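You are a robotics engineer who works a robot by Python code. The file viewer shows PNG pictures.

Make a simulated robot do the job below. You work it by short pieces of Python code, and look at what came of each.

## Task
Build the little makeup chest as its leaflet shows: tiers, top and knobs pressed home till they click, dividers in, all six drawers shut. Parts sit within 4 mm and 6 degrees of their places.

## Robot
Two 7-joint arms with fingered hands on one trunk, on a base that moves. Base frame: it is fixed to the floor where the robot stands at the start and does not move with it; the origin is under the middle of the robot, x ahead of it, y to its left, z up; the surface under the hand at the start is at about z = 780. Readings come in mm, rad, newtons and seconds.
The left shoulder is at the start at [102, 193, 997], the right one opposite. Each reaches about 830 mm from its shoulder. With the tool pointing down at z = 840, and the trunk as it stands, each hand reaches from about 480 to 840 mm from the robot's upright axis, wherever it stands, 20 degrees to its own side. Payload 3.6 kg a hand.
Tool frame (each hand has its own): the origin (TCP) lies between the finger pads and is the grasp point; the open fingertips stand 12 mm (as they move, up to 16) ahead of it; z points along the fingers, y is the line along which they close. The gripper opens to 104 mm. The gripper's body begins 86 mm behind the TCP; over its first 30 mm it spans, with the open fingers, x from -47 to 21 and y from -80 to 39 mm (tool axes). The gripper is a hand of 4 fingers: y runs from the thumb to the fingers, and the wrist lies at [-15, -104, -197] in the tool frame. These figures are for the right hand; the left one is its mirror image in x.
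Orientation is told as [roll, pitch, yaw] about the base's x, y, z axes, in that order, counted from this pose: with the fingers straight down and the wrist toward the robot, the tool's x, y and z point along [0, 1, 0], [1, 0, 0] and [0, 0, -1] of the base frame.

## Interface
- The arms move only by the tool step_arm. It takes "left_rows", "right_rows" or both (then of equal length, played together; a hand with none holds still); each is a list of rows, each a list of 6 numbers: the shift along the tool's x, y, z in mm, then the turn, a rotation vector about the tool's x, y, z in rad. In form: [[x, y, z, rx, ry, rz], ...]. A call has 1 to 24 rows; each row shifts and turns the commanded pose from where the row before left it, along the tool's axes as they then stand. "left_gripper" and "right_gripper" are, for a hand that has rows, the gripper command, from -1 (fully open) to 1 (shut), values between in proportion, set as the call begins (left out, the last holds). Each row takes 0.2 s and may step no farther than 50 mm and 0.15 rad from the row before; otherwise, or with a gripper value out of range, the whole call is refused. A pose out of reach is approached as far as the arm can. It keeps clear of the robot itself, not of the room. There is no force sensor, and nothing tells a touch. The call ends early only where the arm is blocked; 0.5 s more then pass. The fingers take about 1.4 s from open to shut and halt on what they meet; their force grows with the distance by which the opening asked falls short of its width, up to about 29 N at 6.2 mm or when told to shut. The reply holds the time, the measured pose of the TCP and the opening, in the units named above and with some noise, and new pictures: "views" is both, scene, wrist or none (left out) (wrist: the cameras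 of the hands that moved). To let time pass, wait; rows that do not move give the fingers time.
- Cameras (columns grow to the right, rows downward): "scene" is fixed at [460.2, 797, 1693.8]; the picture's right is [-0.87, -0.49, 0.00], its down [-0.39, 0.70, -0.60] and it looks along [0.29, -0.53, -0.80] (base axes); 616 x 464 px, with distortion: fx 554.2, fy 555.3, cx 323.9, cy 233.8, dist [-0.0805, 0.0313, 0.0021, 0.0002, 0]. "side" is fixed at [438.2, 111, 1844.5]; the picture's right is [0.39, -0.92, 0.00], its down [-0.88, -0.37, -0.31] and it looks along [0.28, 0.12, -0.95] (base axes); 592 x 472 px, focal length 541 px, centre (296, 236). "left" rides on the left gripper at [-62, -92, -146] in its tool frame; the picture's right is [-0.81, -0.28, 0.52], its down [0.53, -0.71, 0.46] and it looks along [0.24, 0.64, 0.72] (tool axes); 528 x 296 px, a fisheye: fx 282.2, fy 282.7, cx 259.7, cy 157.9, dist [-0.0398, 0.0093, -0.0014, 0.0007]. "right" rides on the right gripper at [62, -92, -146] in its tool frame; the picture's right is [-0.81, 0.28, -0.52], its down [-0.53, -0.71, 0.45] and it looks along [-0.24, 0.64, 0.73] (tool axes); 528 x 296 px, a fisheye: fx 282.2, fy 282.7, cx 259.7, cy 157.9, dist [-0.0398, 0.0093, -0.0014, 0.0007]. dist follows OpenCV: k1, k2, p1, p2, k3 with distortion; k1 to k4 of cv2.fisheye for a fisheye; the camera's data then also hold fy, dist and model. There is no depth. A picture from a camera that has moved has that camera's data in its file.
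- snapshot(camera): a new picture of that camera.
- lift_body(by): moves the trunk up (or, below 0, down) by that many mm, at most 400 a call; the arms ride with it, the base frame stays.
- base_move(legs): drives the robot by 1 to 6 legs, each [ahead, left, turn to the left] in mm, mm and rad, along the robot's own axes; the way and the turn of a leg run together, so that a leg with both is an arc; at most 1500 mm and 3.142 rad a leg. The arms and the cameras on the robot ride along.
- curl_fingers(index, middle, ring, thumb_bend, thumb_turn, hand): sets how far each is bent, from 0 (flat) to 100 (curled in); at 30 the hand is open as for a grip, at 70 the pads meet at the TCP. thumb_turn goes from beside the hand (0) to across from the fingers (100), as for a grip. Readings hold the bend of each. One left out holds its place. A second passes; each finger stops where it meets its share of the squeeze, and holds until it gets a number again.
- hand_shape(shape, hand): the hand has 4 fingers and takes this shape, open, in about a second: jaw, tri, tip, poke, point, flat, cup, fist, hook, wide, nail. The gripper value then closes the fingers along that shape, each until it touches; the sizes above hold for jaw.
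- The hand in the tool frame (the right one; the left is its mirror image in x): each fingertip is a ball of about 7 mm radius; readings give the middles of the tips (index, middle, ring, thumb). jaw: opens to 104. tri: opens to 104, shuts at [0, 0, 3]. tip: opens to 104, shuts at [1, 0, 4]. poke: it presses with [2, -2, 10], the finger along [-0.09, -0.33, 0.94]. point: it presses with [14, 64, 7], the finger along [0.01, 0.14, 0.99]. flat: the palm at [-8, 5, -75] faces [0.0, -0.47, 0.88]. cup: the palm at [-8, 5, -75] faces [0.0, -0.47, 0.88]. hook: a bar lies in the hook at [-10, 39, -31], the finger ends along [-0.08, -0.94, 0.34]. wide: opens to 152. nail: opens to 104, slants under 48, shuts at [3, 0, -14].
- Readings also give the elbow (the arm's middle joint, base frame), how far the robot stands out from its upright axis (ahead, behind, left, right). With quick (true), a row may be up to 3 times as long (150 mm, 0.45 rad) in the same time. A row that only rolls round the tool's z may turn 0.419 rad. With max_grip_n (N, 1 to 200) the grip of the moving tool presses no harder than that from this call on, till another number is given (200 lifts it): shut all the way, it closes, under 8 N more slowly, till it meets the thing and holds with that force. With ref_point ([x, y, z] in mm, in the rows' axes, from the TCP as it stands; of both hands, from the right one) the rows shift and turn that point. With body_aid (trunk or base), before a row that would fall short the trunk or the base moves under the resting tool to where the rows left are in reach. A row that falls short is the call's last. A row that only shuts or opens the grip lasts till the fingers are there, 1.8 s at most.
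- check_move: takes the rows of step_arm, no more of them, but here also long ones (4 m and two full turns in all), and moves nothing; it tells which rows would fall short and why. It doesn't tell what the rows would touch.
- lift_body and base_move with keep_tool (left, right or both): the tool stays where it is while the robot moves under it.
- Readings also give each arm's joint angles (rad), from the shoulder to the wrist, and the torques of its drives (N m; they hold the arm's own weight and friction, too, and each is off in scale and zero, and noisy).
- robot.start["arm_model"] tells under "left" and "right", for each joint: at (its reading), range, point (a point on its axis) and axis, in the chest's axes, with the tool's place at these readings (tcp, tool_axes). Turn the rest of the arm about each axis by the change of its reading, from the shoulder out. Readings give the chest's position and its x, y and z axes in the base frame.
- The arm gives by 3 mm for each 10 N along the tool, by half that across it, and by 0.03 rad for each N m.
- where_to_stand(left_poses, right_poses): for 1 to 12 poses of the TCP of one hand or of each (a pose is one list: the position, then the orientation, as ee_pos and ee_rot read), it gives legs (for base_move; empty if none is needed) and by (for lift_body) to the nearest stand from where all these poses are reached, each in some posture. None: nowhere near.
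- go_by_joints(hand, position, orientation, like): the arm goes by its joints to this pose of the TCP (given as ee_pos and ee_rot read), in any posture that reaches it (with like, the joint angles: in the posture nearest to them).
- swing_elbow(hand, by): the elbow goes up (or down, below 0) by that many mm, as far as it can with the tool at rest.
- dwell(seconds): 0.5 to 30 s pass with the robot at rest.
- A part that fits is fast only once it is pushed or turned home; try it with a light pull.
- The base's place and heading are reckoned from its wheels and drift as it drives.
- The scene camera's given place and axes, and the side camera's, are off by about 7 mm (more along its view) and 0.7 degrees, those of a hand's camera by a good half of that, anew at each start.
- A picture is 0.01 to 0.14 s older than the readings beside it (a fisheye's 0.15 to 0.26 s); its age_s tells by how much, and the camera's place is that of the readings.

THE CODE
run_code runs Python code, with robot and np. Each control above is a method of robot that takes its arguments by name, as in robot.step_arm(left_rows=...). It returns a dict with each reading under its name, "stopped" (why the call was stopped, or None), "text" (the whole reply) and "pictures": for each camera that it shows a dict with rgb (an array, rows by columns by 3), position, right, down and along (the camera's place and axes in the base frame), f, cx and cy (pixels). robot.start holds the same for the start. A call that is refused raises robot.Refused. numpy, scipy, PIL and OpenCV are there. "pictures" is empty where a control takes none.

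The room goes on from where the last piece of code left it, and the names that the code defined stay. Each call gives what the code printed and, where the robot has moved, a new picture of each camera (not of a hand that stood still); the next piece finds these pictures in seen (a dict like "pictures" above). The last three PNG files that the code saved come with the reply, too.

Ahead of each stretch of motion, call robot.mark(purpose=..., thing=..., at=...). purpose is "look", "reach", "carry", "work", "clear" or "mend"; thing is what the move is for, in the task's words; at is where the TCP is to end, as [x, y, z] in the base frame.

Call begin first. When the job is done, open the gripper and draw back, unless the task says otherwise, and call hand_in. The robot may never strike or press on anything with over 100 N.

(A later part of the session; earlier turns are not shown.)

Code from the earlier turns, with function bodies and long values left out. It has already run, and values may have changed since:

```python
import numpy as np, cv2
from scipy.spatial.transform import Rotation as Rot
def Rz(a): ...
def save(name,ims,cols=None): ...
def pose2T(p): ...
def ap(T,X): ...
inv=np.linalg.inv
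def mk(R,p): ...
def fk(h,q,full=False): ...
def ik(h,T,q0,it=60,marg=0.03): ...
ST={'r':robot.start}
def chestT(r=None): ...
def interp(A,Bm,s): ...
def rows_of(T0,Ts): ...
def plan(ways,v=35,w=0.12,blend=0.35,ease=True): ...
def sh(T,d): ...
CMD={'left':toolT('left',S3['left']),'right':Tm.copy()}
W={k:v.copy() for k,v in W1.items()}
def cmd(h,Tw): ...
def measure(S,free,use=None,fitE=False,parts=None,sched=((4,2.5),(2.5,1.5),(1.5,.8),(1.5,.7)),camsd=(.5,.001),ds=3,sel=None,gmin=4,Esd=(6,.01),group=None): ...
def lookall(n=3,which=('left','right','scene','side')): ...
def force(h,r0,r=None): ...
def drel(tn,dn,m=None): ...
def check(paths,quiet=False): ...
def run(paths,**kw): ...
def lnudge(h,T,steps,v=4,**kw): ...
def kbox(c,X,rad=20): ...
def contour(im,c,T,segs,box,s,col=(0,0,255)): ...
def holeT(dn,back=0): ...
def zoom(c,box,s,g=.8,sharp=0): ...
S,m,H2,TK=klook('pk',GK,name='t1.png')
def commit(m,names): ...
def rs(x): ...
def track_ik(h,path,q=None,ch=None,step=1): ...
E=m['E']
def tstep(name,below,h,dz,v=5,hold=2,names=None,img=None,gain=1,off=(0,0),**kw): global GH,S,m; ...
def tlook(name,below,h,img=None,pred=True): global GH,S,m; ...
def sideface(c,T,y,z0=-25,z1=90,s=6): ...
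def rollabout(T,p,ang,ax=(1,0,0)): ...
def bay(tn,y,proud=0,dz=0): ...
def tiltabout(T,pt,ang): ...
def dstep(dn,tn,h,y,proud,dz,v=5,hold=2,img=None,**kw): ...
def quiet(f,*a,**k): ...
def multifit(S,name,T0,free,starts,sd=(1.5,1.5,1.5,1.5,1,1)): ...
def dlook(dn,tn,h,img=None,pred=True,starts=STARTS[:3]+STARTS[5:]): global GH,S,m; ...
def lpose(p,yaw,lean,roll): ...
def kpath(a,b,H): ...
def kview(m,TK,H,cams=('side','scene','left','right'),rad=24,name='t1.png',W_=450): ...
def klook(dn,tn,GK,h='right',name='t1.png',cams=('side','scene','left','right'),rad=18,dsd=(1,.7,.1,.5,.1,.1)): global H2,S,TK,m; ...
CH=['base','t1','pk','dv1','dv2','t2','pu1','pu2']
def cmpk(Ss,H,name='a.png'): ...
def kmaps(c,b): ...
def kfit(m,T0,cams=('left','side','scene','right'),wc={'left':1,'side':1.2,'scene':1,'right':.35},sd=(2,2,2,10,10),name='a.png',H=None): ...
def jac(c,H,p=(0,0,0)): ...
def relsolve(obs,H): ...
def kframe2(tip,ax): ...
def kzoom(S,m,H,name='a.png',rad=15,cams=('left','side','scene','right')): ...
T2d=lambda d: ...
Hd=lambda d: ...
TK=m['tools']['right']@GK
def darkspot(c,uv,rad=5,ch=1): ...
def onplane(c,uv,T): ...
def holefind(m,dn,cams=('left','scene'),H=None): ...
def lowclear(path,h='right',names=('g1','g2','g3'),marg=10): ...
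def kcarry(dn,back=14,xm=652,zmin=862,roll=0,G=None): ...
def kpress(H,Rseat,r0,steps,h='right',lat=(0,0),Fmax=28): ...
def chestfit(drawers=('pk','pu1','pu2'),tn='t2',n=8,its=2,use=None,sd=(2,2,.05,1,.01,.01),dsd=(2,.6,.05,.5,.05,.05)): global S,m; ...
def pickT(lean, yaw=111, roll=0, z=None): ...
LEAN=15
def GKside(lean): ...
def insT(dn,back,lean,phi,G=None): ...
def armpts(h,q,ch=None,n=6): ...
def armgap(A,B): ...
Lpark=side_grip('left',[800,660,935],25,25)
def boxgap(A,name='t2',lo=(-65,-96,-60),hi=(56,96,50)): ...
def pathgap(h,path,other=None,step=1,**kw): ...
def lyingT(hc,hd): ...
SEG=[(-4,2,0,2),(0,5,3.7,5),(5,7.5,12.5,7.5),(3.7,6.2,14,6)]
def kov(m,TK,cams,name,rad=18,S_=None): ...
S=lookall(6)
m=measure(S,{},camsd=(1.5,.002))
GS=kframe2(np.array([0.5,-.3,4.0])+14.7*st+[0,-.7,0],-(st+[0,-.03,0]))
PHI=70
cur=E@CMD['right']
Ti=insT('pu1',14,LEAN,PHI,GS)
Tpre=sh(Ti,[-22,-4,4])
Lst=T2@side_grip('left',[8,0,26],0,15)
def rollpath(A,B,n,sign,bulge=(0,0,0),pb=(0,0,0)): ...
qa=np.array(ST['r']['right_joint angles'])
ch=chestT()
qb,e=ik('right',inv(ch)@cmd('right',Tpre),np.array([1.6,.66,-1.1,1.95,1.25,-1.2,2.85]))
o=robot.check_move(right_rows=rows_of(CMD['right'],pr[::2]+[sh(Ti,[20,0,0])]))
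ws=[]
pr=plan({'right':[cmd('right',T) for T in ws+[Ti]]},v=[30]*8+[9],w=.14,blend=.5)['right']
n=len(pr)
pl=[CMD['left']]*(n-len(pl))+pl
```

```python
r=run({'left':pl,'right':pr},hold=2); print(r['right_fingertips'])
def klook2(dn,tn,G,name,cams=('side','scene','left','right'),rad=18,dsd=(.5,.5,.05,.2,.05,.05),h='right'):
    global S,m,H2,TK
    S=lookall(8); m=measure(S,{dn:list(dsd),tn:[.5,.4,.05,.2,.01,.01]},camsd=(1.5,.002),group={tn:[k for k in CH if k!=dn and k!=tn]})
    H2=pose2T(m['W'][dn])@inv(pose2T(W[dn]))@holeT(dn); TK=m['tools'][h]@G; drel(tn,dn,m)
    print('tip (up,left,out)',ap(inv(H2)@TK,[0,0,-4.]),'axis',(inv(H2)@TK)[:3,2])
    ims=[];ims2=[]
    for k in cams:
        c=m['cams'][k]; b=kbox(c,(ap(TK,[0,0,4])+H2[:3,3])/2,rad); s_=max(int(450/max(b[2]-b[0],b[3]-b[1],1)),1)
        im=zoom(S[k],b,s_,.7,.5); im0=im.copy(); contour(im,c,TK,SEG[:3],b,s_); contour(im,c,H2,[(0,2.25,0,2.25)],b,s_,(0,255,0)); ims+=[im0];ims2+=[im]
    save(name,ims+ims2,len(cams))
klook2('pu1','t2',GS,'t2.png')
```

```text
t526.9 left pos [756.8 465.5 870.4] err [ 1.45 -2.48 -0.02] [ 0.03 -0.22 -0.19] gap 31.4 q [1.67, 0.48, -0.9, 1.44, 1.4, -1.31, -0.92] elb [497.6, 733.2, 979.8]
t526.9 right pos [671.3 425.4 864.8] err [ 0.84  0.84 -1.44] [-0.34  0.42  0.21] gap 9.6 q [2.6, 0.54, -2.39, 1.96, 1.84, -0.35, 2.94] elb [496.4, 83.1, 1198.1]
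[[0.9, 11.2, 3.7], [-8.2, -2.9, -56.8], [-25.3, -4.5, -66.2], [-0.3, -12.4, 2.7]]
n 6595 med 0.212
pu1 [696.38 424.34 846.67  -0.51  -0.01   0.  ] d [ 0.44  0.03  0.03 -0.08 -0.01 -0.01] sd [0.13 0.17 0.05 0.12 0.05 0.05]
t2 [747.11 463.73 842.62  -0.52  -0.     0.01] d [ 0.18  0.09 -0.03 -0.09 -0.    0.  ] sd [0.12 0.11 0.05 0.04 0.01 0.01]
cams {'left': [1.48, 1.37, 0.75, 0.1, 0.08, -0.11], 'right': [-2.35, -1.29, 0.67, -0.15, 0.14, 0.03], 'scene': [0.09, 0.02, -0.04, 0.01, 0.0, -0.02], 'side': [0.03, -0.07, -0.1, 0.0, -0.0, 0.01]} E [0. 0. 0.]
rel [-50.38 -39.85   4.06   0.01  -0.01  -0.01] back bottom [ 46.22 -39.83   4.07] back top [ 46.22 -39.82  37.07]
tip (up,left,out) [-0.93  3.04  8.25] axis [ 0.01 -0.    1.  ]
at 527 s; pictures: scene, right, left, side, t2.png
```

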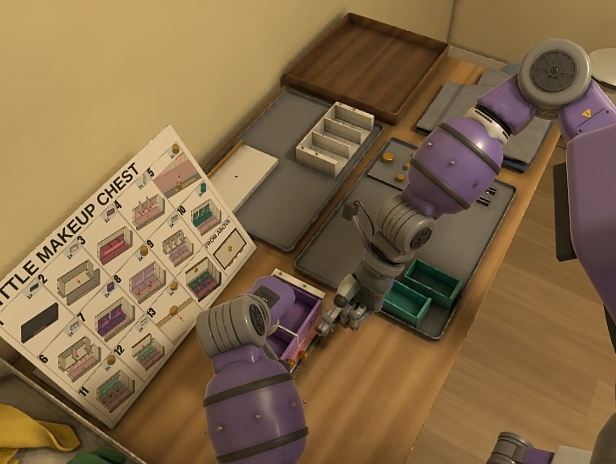

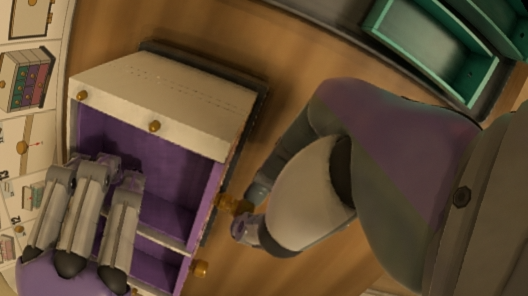

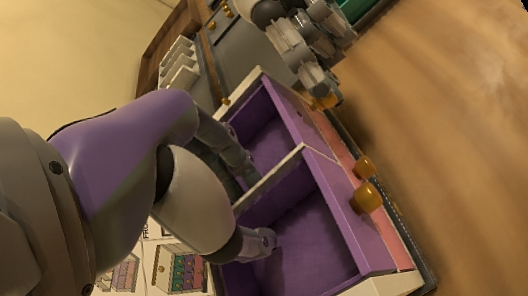

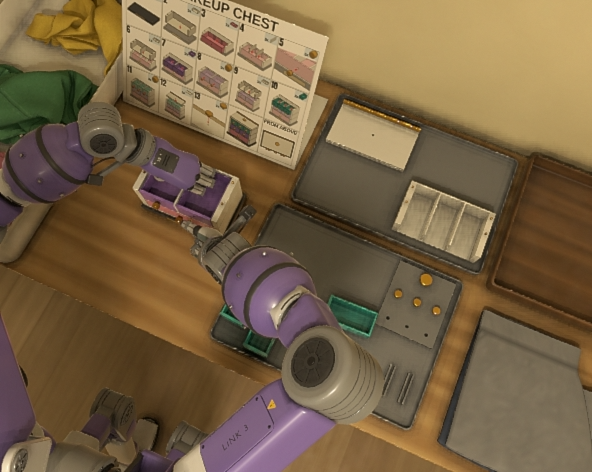

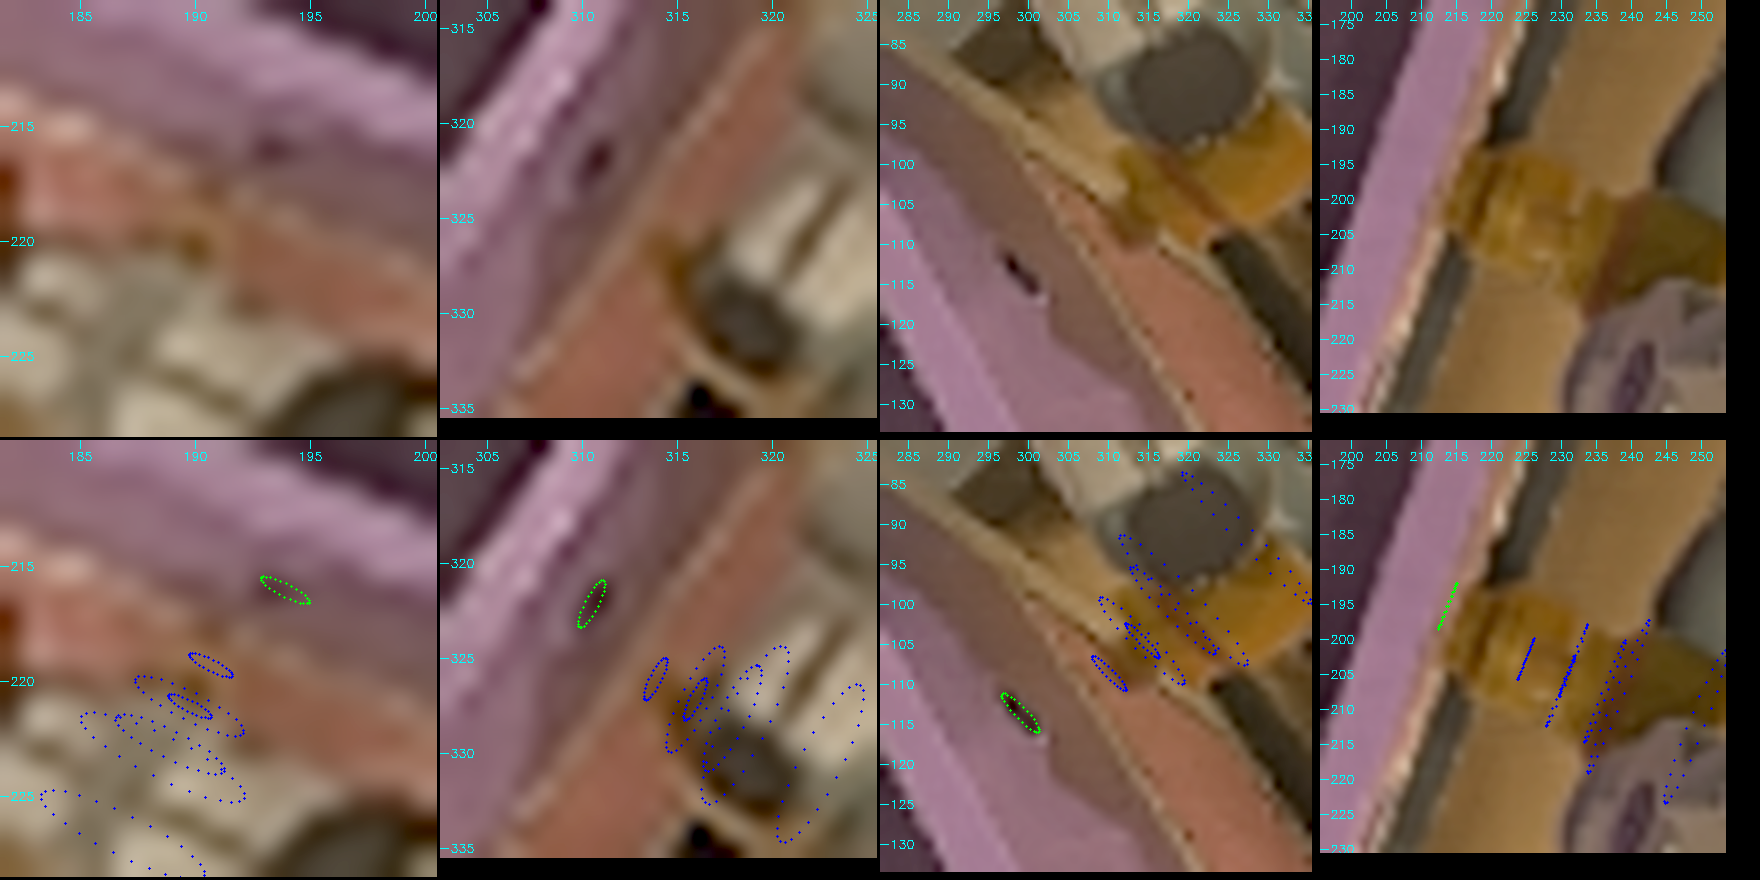

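```python
H=H2.copy(); commit(m,CH)
robot.mark(purpose='work',thing='press the small knob into the right purple drawer',at=insT('pu1',0,LEAN,PHI,GS)[:3,3].round().tolist())
r=lnudge('right',H,[[1.0,-3.0,-5.0]],v=2.5,hold=2)
klook2('pu1','t2',GS,'t1.png',cams=('left','right'),rad=13)
kzoom(S,m,H,'a.png',rad=14,cams=('left','right'))
```

```text
t528.0 right pos [676.6 422.9 867.1] err [ 1.15  1.36 -0.14] [-0.34  0.42  0.09] gap 9.6 q [2.59, 0.56, -2.37, 1.94, 1.87, -0.37, 2.9] elb [495.8, 80.2, 1196.7]
n 6659 med 0.207
pu1 [696.47 424.31 846.69  -0.52  -0.03  -0.  ] d [ 0.09 -0.04  0.02 -0.01 -0.02 -0.  ] sd [0.13 0.18 0.05 0.12 0.05 0.05]
t2 [747.06 463.66 842.59  -0.51  -0.     0.01] d [-0.06 -0.07 -0.03  0.01 -0.    0.  ] sd [0.12 0.11 0.05 0.04 0.01 0.01]
cams {'left': [1.4, 1.29, 0.58, 0.08, 0.08, -0.13], 'right': [-2.14, 0.38, 0.4, -0.09, 0.19, 0.06], 'scene': [0.08, -0.01, -0.01, 0.01, 0.0, -0.02], 'side': [0.04, -0.07, -0.09, -0.0, -0.0, 0.0]} E [0. 0. 0.]
rel [-50.23 -39.81   4.11  -0.01  -0.03  -0.01] back bottom [ 46.37 -39.82   4.15] back top [ 46.35 -39.82  37.15]
tip (up,left,out) [ 0.85 -0.08  3.6 ] axis [ 0.01 -0.    1.  ]
at 528 s; pictures: scene, right, side, t1.png, a.png
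```

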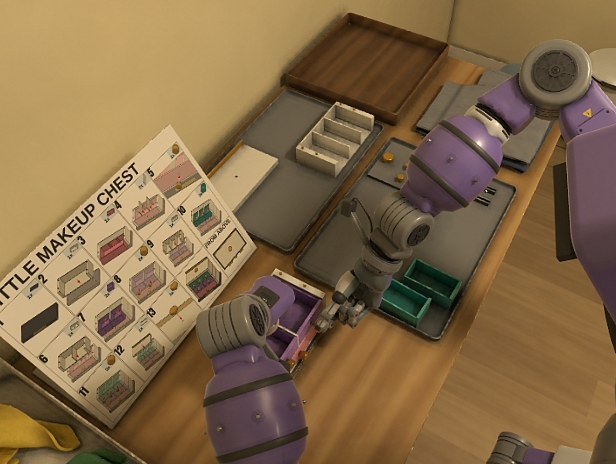

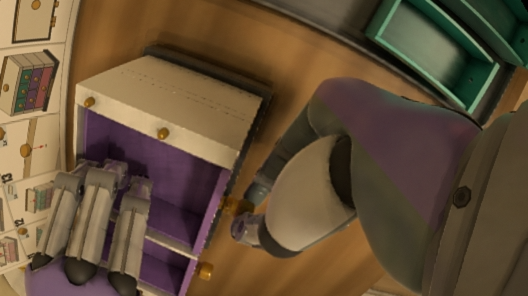

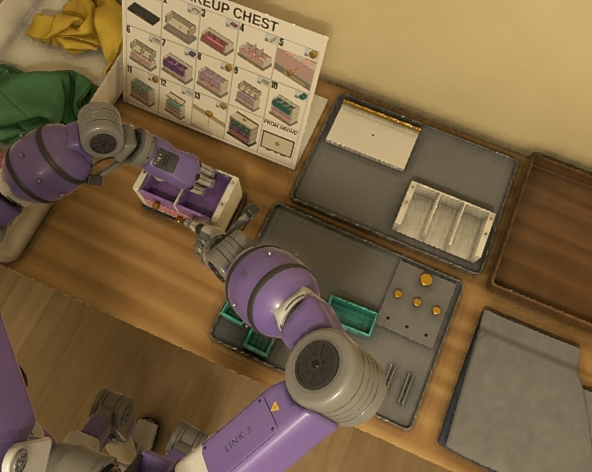

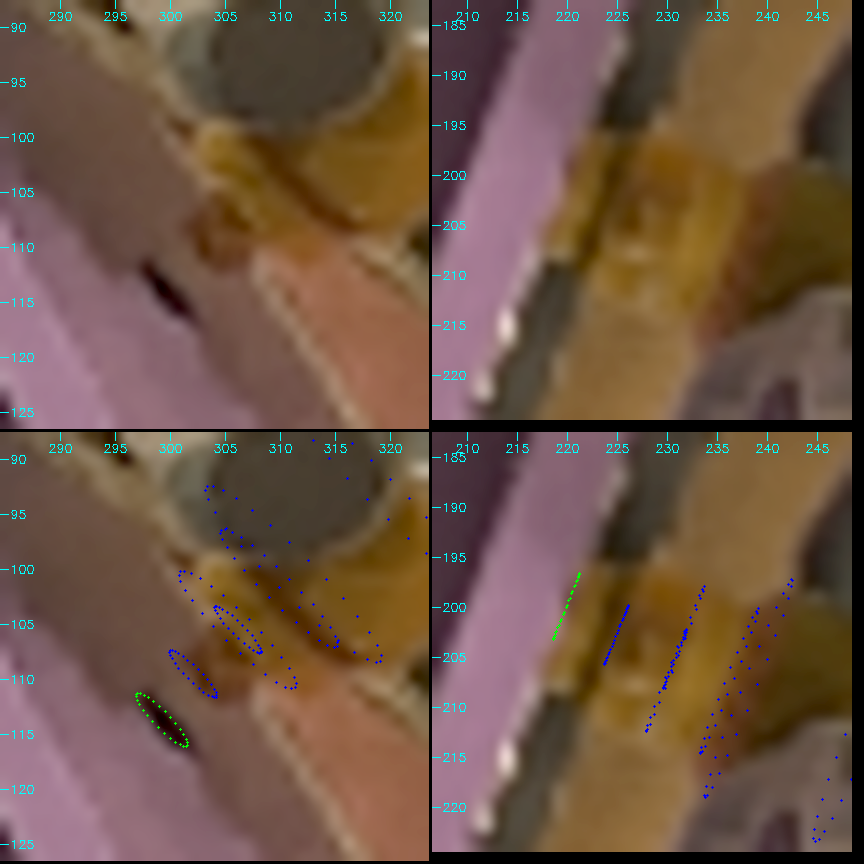

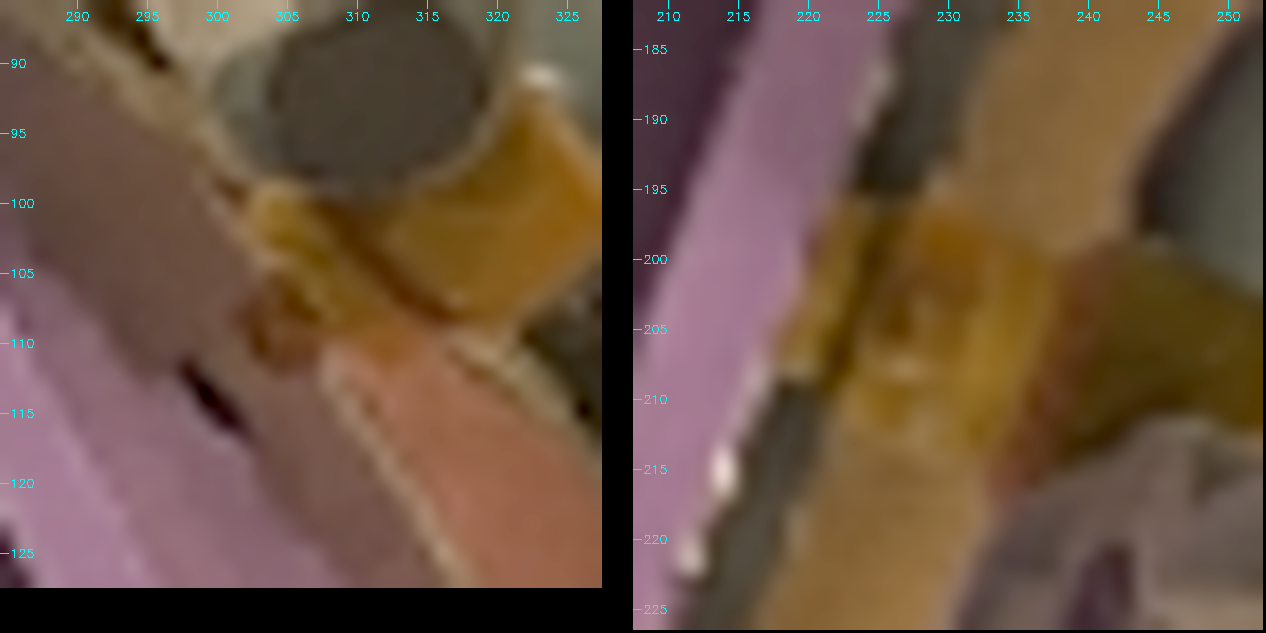

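```python
r=lnudge('right',H,[[-.7,-.4,-2.6]],v=1.3,hold=2); r0=r
klook2('pu1','t2',GS,'t2.png',cams=('left','right'),rad=13)
kzoom(S,m,H,'b.png',rad=14,cams=('left','right'))
```

```text
t529.1 right pos [679.1 422.7 867. ] err [1.05 1.56 0.46] [-0.34  0.38  0.1 ] gap 9.6 q [2.58, 0.56, -2.36, 1.93, 1.88, -0.38, 2.88] elb [494.8, 78.2, 1193.5]
n 6354 med 0.197
pu1 [696.41 424.2  846.68  -0.59  -0.01   0.  ] d [ 0.03 -0.14  0.01 -0.09 -0.    0.  ] sd [0.13 0.2  0.05 0.13 0.05 0.05]
t2 [747.08 463.71 842.6   -0.47  -0.     0.01] d [-0.03 -0.03 -0.02  0.05 -0.   -0.  ] sd [0.13 0.12 0.05 0.05 0.01 0.01]
cams {'left': [1.44, 1.33, 0.49, 0.06, 0.07, -0.12], 'right': [-1.73, 1.28, 1.19, -0.12, 0.16, 0.03], 'scene': [0.07, -0.02, -0.01, 0.01, 0.0, -0.01], 'side': [0.03, -0.07, -0.11, -0.0, -0.0, 0.01]} E [0. 0. 0.]
rel [-50.34 -39.92   4.09  -0.12  -0.01  -0.  ] back bottom [ 46.26 -40.13   4.1 ] back top [ 46.25 -40.12  37.1 ]
tip (up,left,out) [ 0.8  -1.12  0.64] axis [ 0.01 -0.01  1.  ]
at 529 s; pictures: scene, side, t2.png, b.png
```

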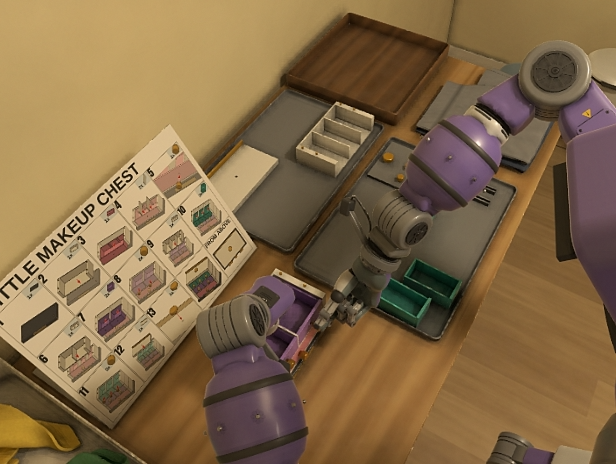

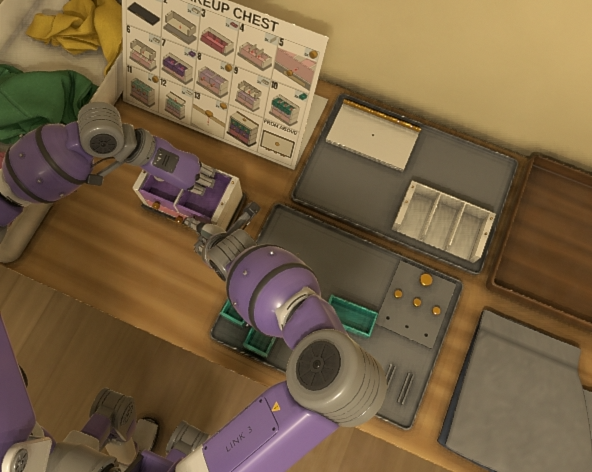

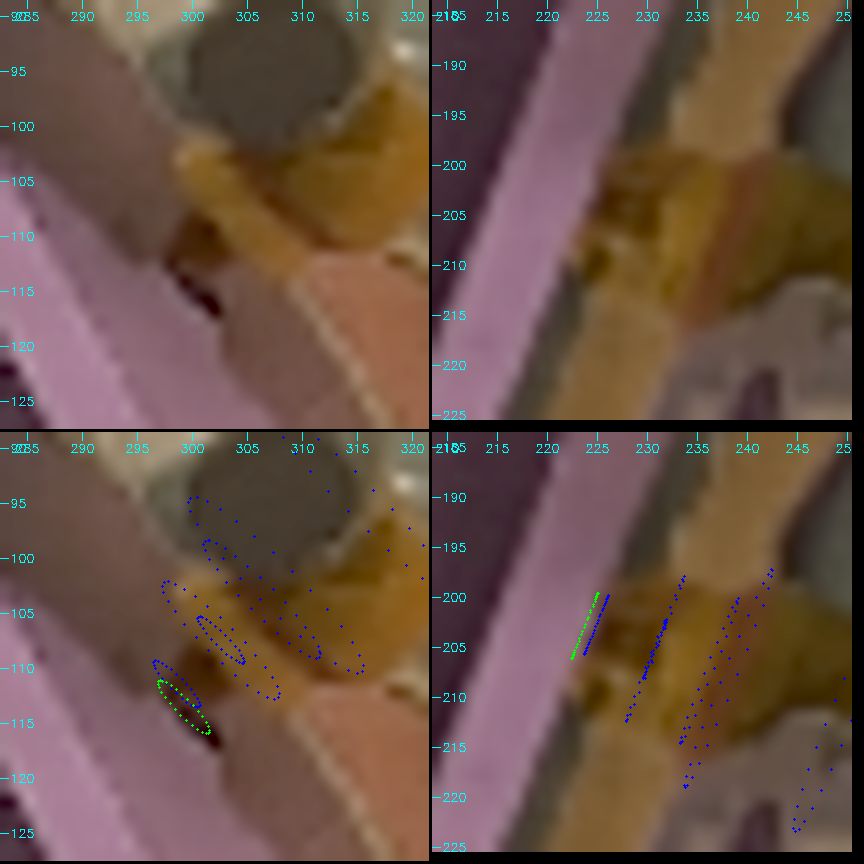

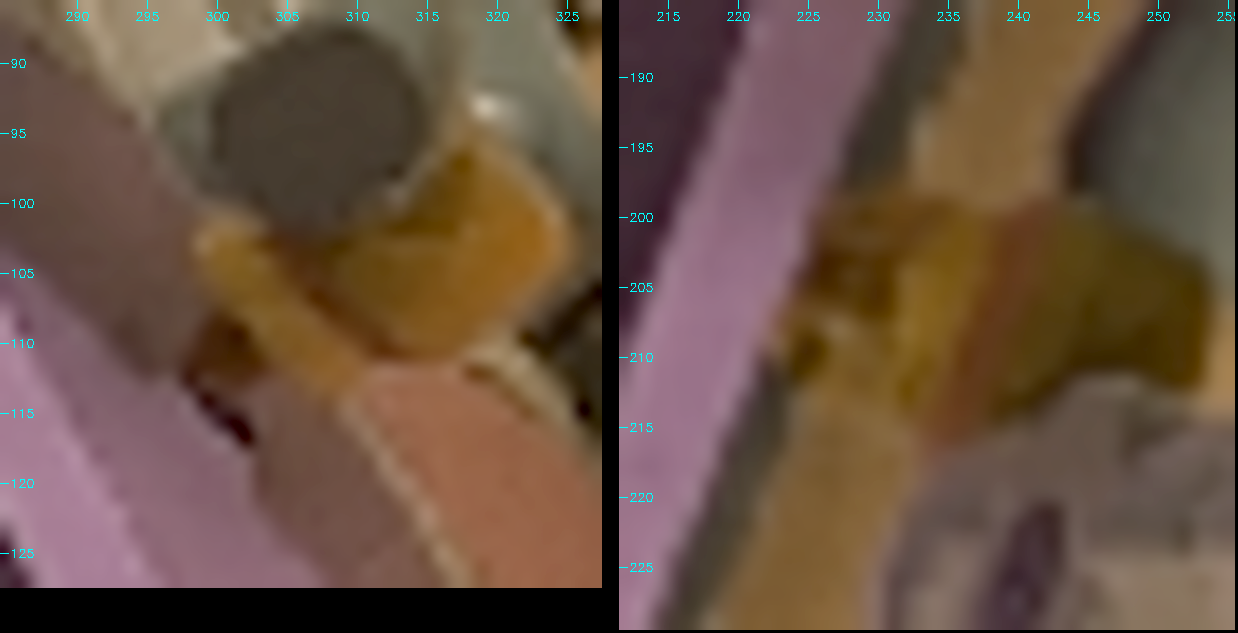

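```python
r=lnudge('right',H,[[-.9,.8,-.3]],v=.7,hold=2); r0=r
klook2('pu1','t2',GS,'t1.png',cams=('left','right'),rad=13)
kzoom(S,m,H,'a.png',rad=14,cams=('left','right'))
```

```text
t530.2 right pos [679.9 422.6 867.2] err [1.55 0.67 1.56] [-0.34  0.38  0.1 ] gap 9.3 q [2.58, 0.56, -2.36, 1.92, 1.87, -0.38, 2.89] elb [496.3, 79.8, 1194.6]
n 6319 med 0.198
pu1 [696.4  424.3  846.69  -0.55  -0.02  -0.01] d [ 0.02 -0.04  0.02 -0.04 -0.02 -0.01] sd [0.13 0.18 0.05 0.13 0.05 0.05]
t2 [747.03 463.6  842.59  -0.45  -0.     0.01] d [-0.09 -0.13 -0.03  0.06 -0.    0.  ] sd [0.13 0.11 0.05 0.04 0.01 0.01]
cams {'left': [1.46, 1.15, 0.67, 0.06, 0.07, -0.13], 'right': [-1.73, 0.55, 0.2, -0.05, 0.1, -0.02], 'scene': [0.09, -0.02, -0.0, 0.01, 0.0, -0.02], 'side': [0.04, -0.06, -0.06, -0.0, -0.0, 0.0]} E [0. 0. 0.]
rel [-50.31 -39.7    4.11  -0.1   -0.02  -0.01] back bottom [ 46.29 -39.86   4.15] back top [ 46.27 -39.86  37.15]
tip (up,left,out) [-0.12  0.45  0.39] axis [ 0.01 -0.    1.  ]
at 530 s; pictures: scene, side, t1.png, a.png
```

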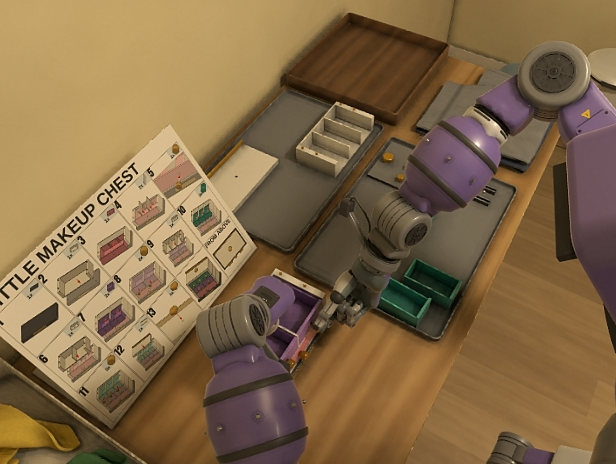

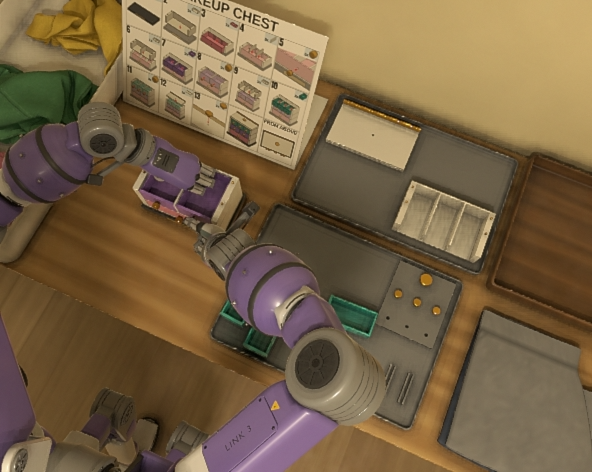

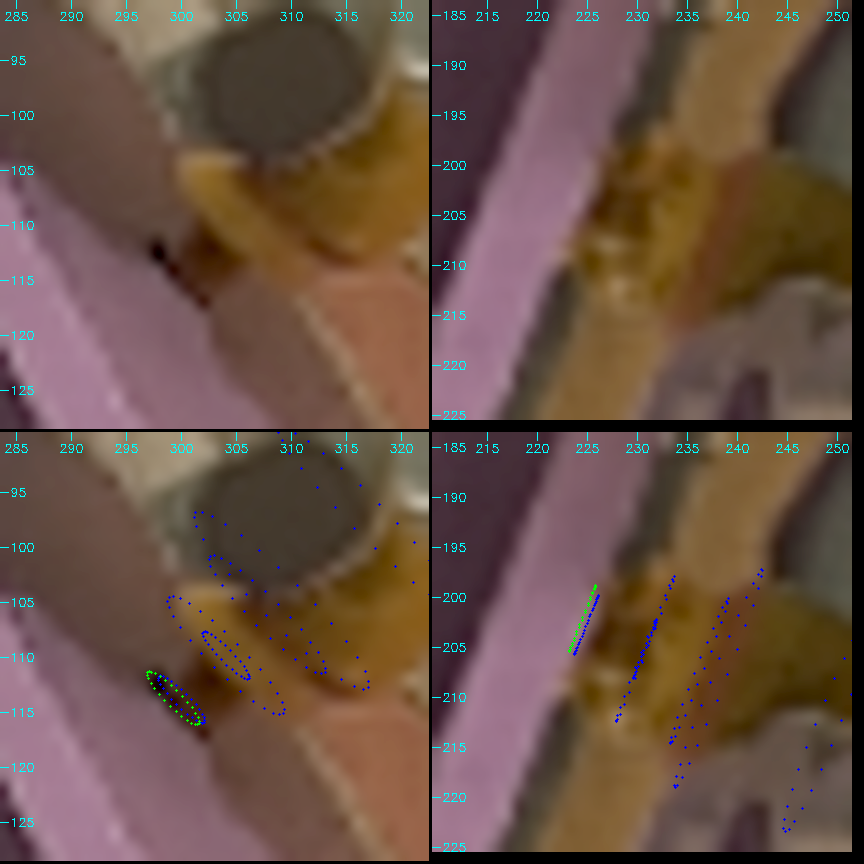

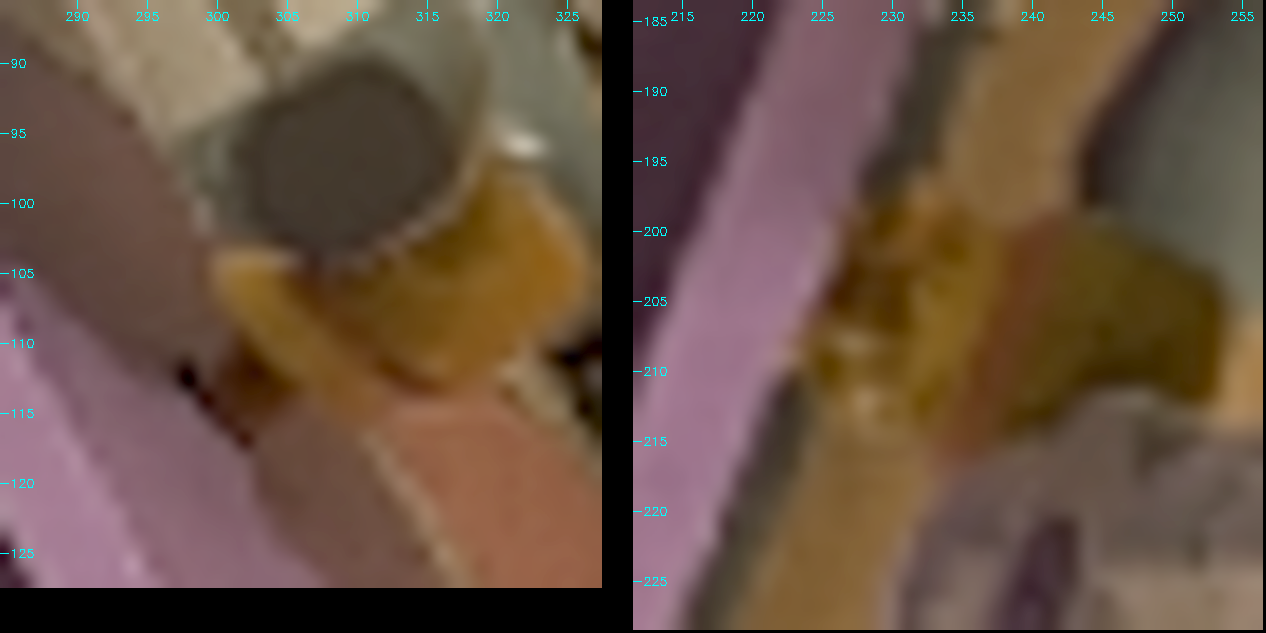

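```python
r=lnudge('right',H,[[0,-.3,-3.6]],v=1.1,hold=2); print(force('right',r0))
klook2('pu1','t2',GS,'t2.png',cams=('left','right'),rad=13)
kzoom(S,m,H,'b.png',rad=14,cams=('left','right'))
```

```text
t531.5 right pos [680.7 422.8 864.4] err [-1.25  1.18 -1.24] [-0.34  0.42  0.15] gap 7.9 q [2.57, 0.56, -2.35, 1.91, 1.88, -0.39, 2.87] elb [493.8, 77.9, 1189.9]
[ 3.52  0.73 -0.59]
n 6262 med 0.194
pu1 [697.02 424.23 846.69  -0.46  -0.02  -0.01] d [ 0.64 -0.11  0.02  0.05 -0.01 -0.01] sd [0.13 0.19 0.05 0.13 0.05 0.05]
t2 [746.96 463.62 842.59  -0.46  -0.     0.01] d [-0.16 -0.11 -0.03  0.06 -0.    0.  ] sd [0.13 0.12 0.05 0.05 0.01 0.01]
cams {'left': [1.47, 1.14, 0.62, 0.07, 0.07, -0.15], 'right': [-2.34, -0.34, 0.08, -0.01, 0.1, 0.03], 'scene': [0.09, 0.0, -0.02, 0.01, 0.0, -0.02], 'side': [0.03, -0.04, -0.1, -0.0, -0.0, -0.0]} E [0. 0. 0.]
rel [-49.62 -39.78   4.11   0.    -0.02  -0.01] back bottom [ 46.98 -39.78   4.14] back top [ 46.97 -39.77  37.14]
tip (up,left,out) [-1.19 -0.07 -0.72] axis [ 0.01 -0.    1.  ]
at 532 s; pictures: scene, side, t2.png, b.png
```

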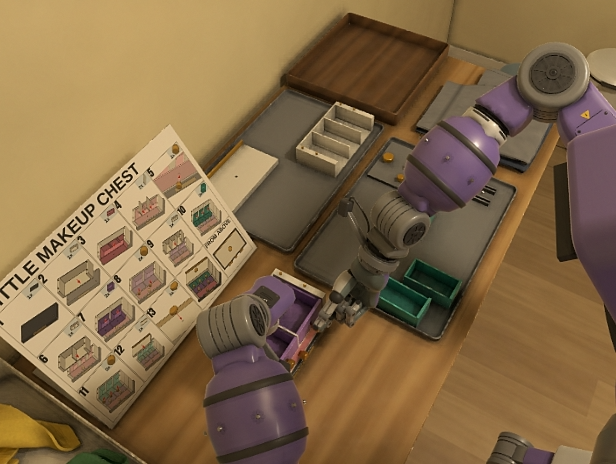

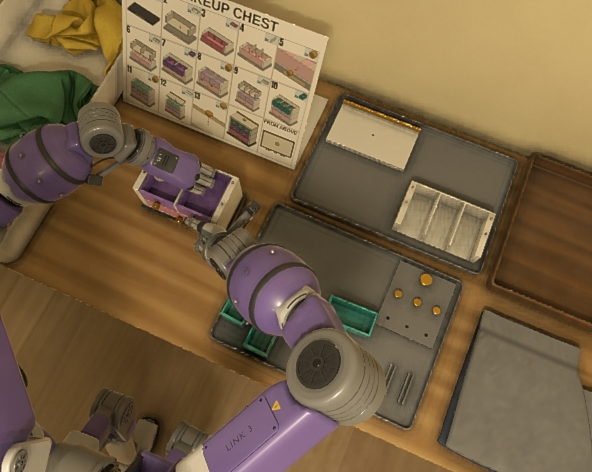

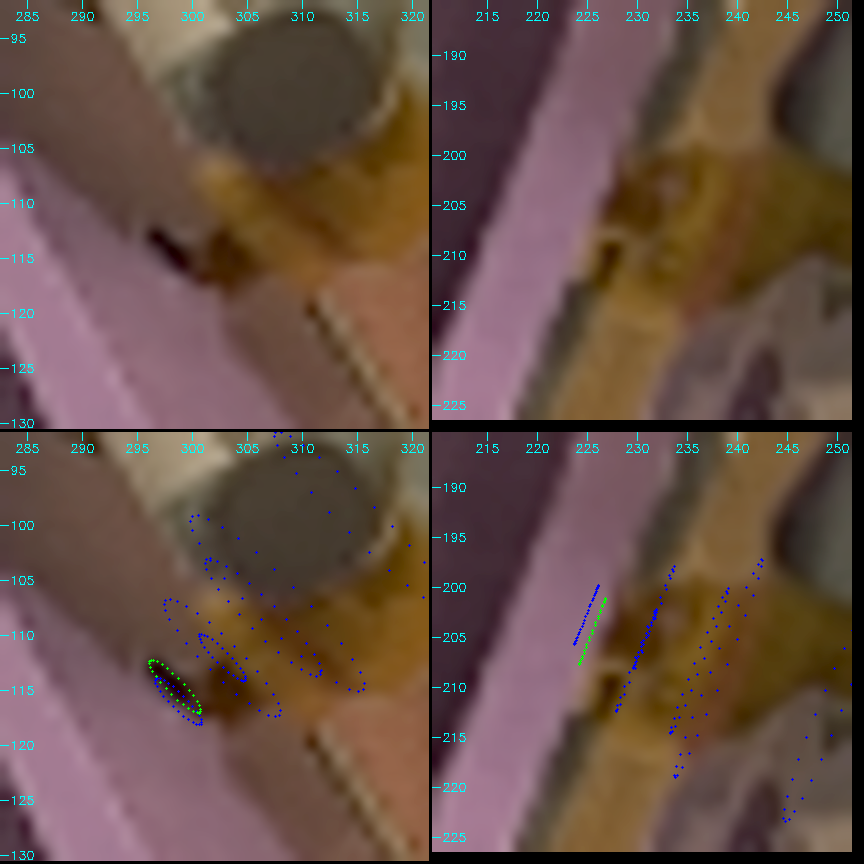

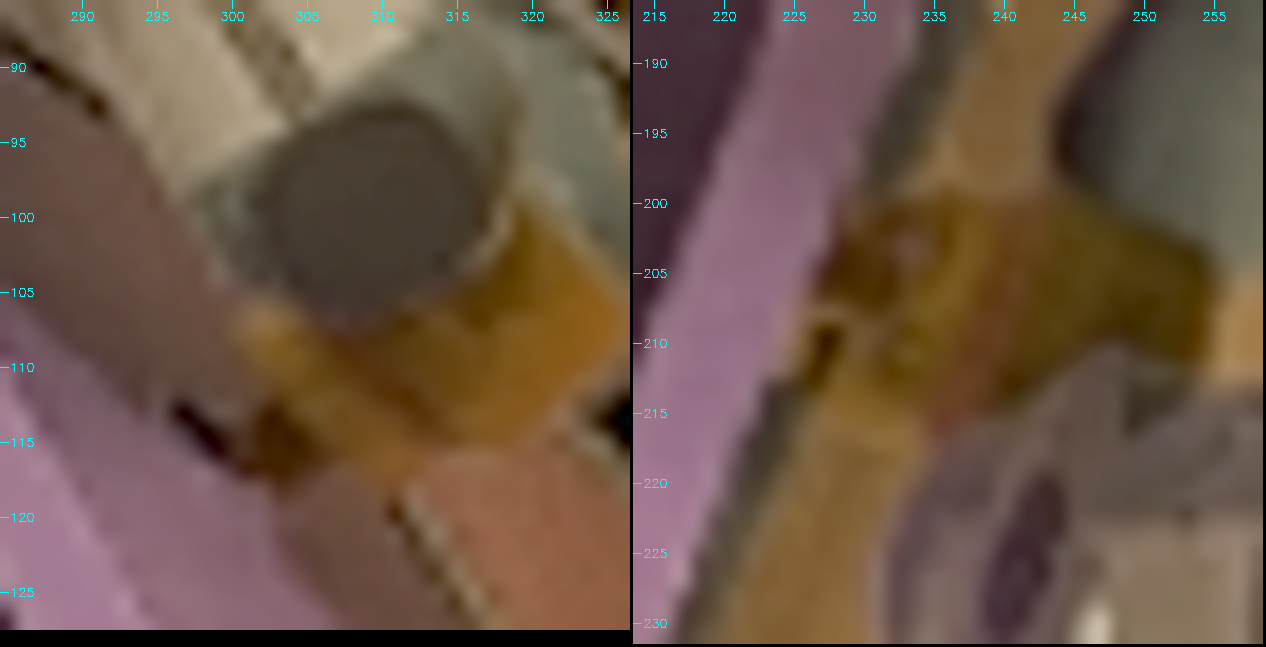

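```python
robot.mark(purpose='mend',thing='small knob caught beside the hole of the right purple drawer',at=(E@CMD['right'])[:3,3].round().tolist())
r=lnudge('right',H,[[.3,-.2,1.5],[1.5,-1.3,1.5]],v=.8,hold=2); print(force('right',r0))
klook2('pu1','t2',GS,'t1.png',cams=('left','right'),rad=13)
kzoom(S,m,H,'a.png',rad=14,cams=('left','right'))
```

```text
t532.8 right pos [681.3 422.1 868.7] err [0.85 1.77 1.56] [-0.35  0.28  0.  ] gap 7.8 q [2.57, 0.57, -2.35, 1.92, 1.88, -0.39, 2.87] elb [496.2, 78.3, 1193.5]
[-0.24  1.46 -1.48]
n 6331 med 0.197
pu1 [696.98 424.21 846.7   -0.41  -0.02  -0.01] d [ 0.59 -0.14  0.03  0.09 -0.01 -0.01] sd [0.13 0.19 0.05 0.13 0.05 0.05]
t2 [746.95 463.59 842.59  -0.45  -0.     0.01] d [-0.17 -0.14 -0.03  0.07 -0.   -0.  ] sd [0.12 0.11 0.05 0.05 0.01 0.01]
cams {'left': [1.41, 1.06, 0.58, 0.06, 0.07, -0.14], 'right': [-1.5, 0.03, 1.42, -0.07, 0.09, 0.02], 'scene': [0.09, -0.0, -0.02, 0.01, 0.0, -0.02], 'side': [0.03, -0.05, -0.09, -0.0, -0.0, -0.0]} E [0. 0. 0.]
rel [-49.66 -39.77   4.11   0.03  -0.02  -0.01] back bottom [ 46.94 -39.72   4.14] back top [ 46.93 -39.71  37.14]
tip (up,left,out) [ 1.2  -1.45 -1.14] axis [ 0.01 -0.    1.  ]
at 533 s; pictures: scene, side, t1.png, a.png
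```

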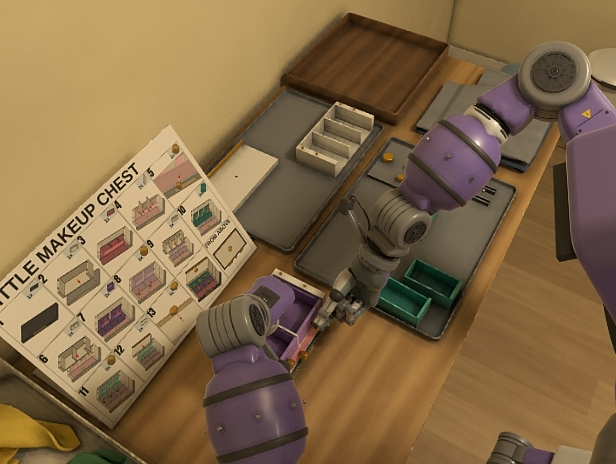

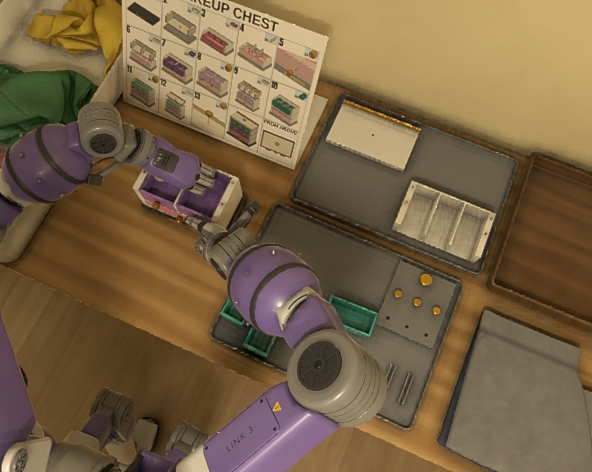

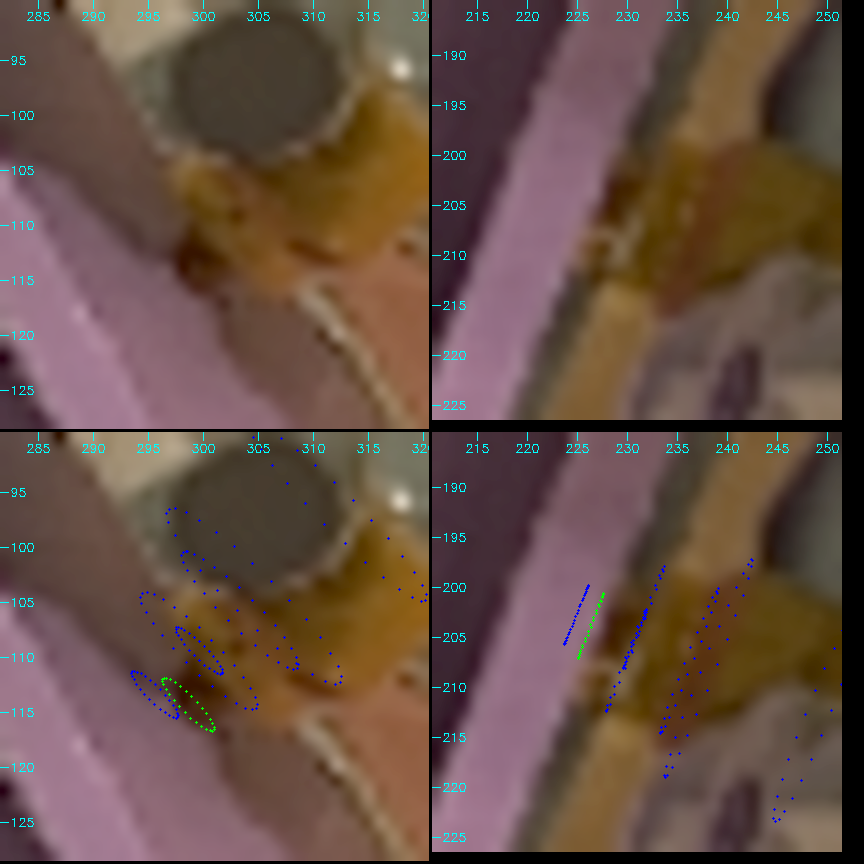

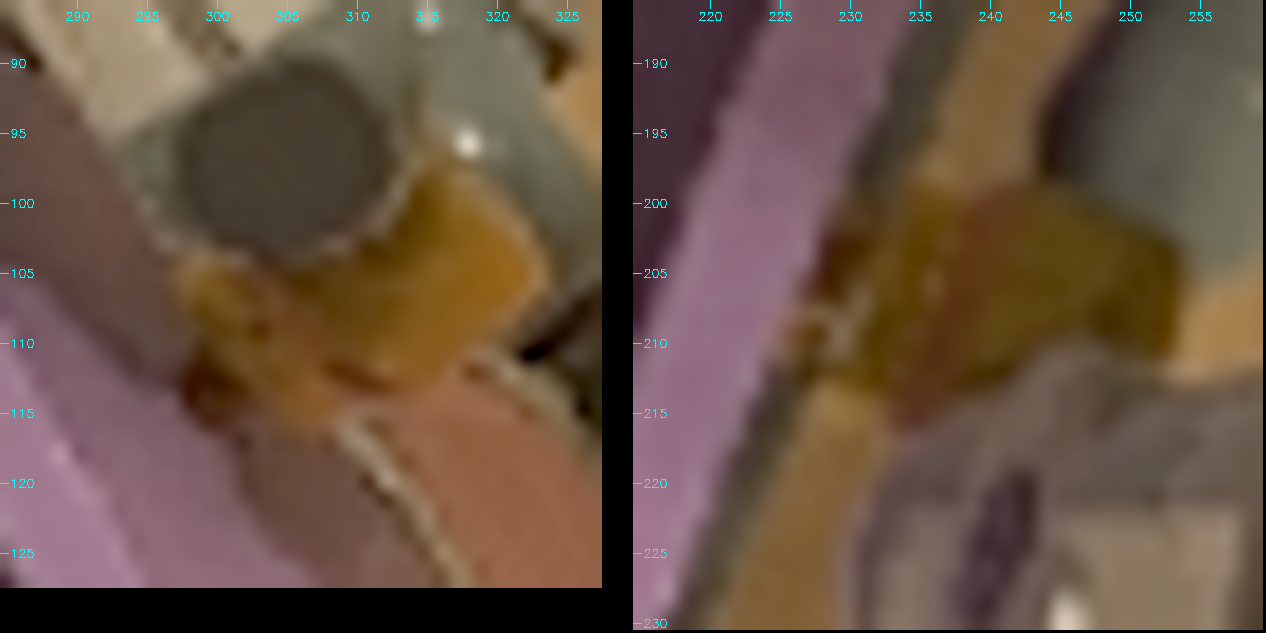

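```python
robot.mark(purpose='work',thing='hold the chest down and press the small knob into the right purple drawer',at=insT('pu1',0,LEAN,PHI,GS)[:3,3].round().tolist())
r=lnudge('right',H,[[-.2,.2,-3.2]],v=1.2,hold=0); print(force('right',r0))
Lup=CMD['left'].copy(); rl0=r
r=run(plan({'left':[sh(Lup,[0,0,-6]),sh(Lup,[0,0,-17])]},v=[4,3],ease=False),hold=2); print(force('left',rl0),force('right',r0))
klook2('pu1','t2',GS,'t2.png',cams=('left','right'),rad=13)
kzoom(S,m,H,'b.png',rad=14,cams=('left','right'))
```

```text
t533.8 right pos [683.7 421.6 867.1] err [0.05 1.08 0.16] [-0.4   0.37  0.16] gap 7.8 q [2.57, 0.57, -2.34, 1.91, 1.89, -0.4, 2.86] elb [495.6, 75.4, 1189.6]
[-0.4  -0.33  0.25]
t535.7 left pos [756.  464.6 864.6] err [ 0.65 -3.38 11.18] [-0.83 -0.62 -0.13] gap 27.7 q [1.65, 0.48, -0.89, 1.44, 1.4, -1.28, -0.94] elb [496.4, 734.5, 973.5]
[  2.22   1.22 -17.49] [-0.98  0.19  0.77]
n 6255 med 0.188
pu1 [696.97 424.23 846.69  -0.44  -0.02  -0.01] d [ 0.59 -0.12  0.02  0.06 -0.01 -0.01] sd [0.13 0.19 0.05 0.14 0.05 0.05]
t2 [746.92 463.63 842.6   -0.45  -0.     0.01] d [-0.19 -0.1  -0.02  0.07 -0.   -0.  ] sd [0.12 0.11 0.05 0.05 0.01 0.01]
cams {'left': [0.93, 0.52, 1.33, 0.23, 0.04, -0.05], 'right': [-1.55, 0.09, -0.09, -0.07, 0.07, 0.06], 'scene': [0.1, -0.0, -0.02, 0.01, 0.0, -0.02], 'side': [0.02, -0.03, -0.11, -0.0, -0.0, -0.01]} E [ 0.  0. -0.]
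rel [-49.64 -39.79   4.11   0.    -0.02  -0.01] back bottom [ 46.96 -39.78   4.14] back top [ 46.95 -39.78  37.14]
tip (up,left,out) [ 1.75 -0.77 -2.64] axis [ 0.01 -0.    1.  ]
at 536 s; pictures: scene, left, side, t2.png, b.png
```

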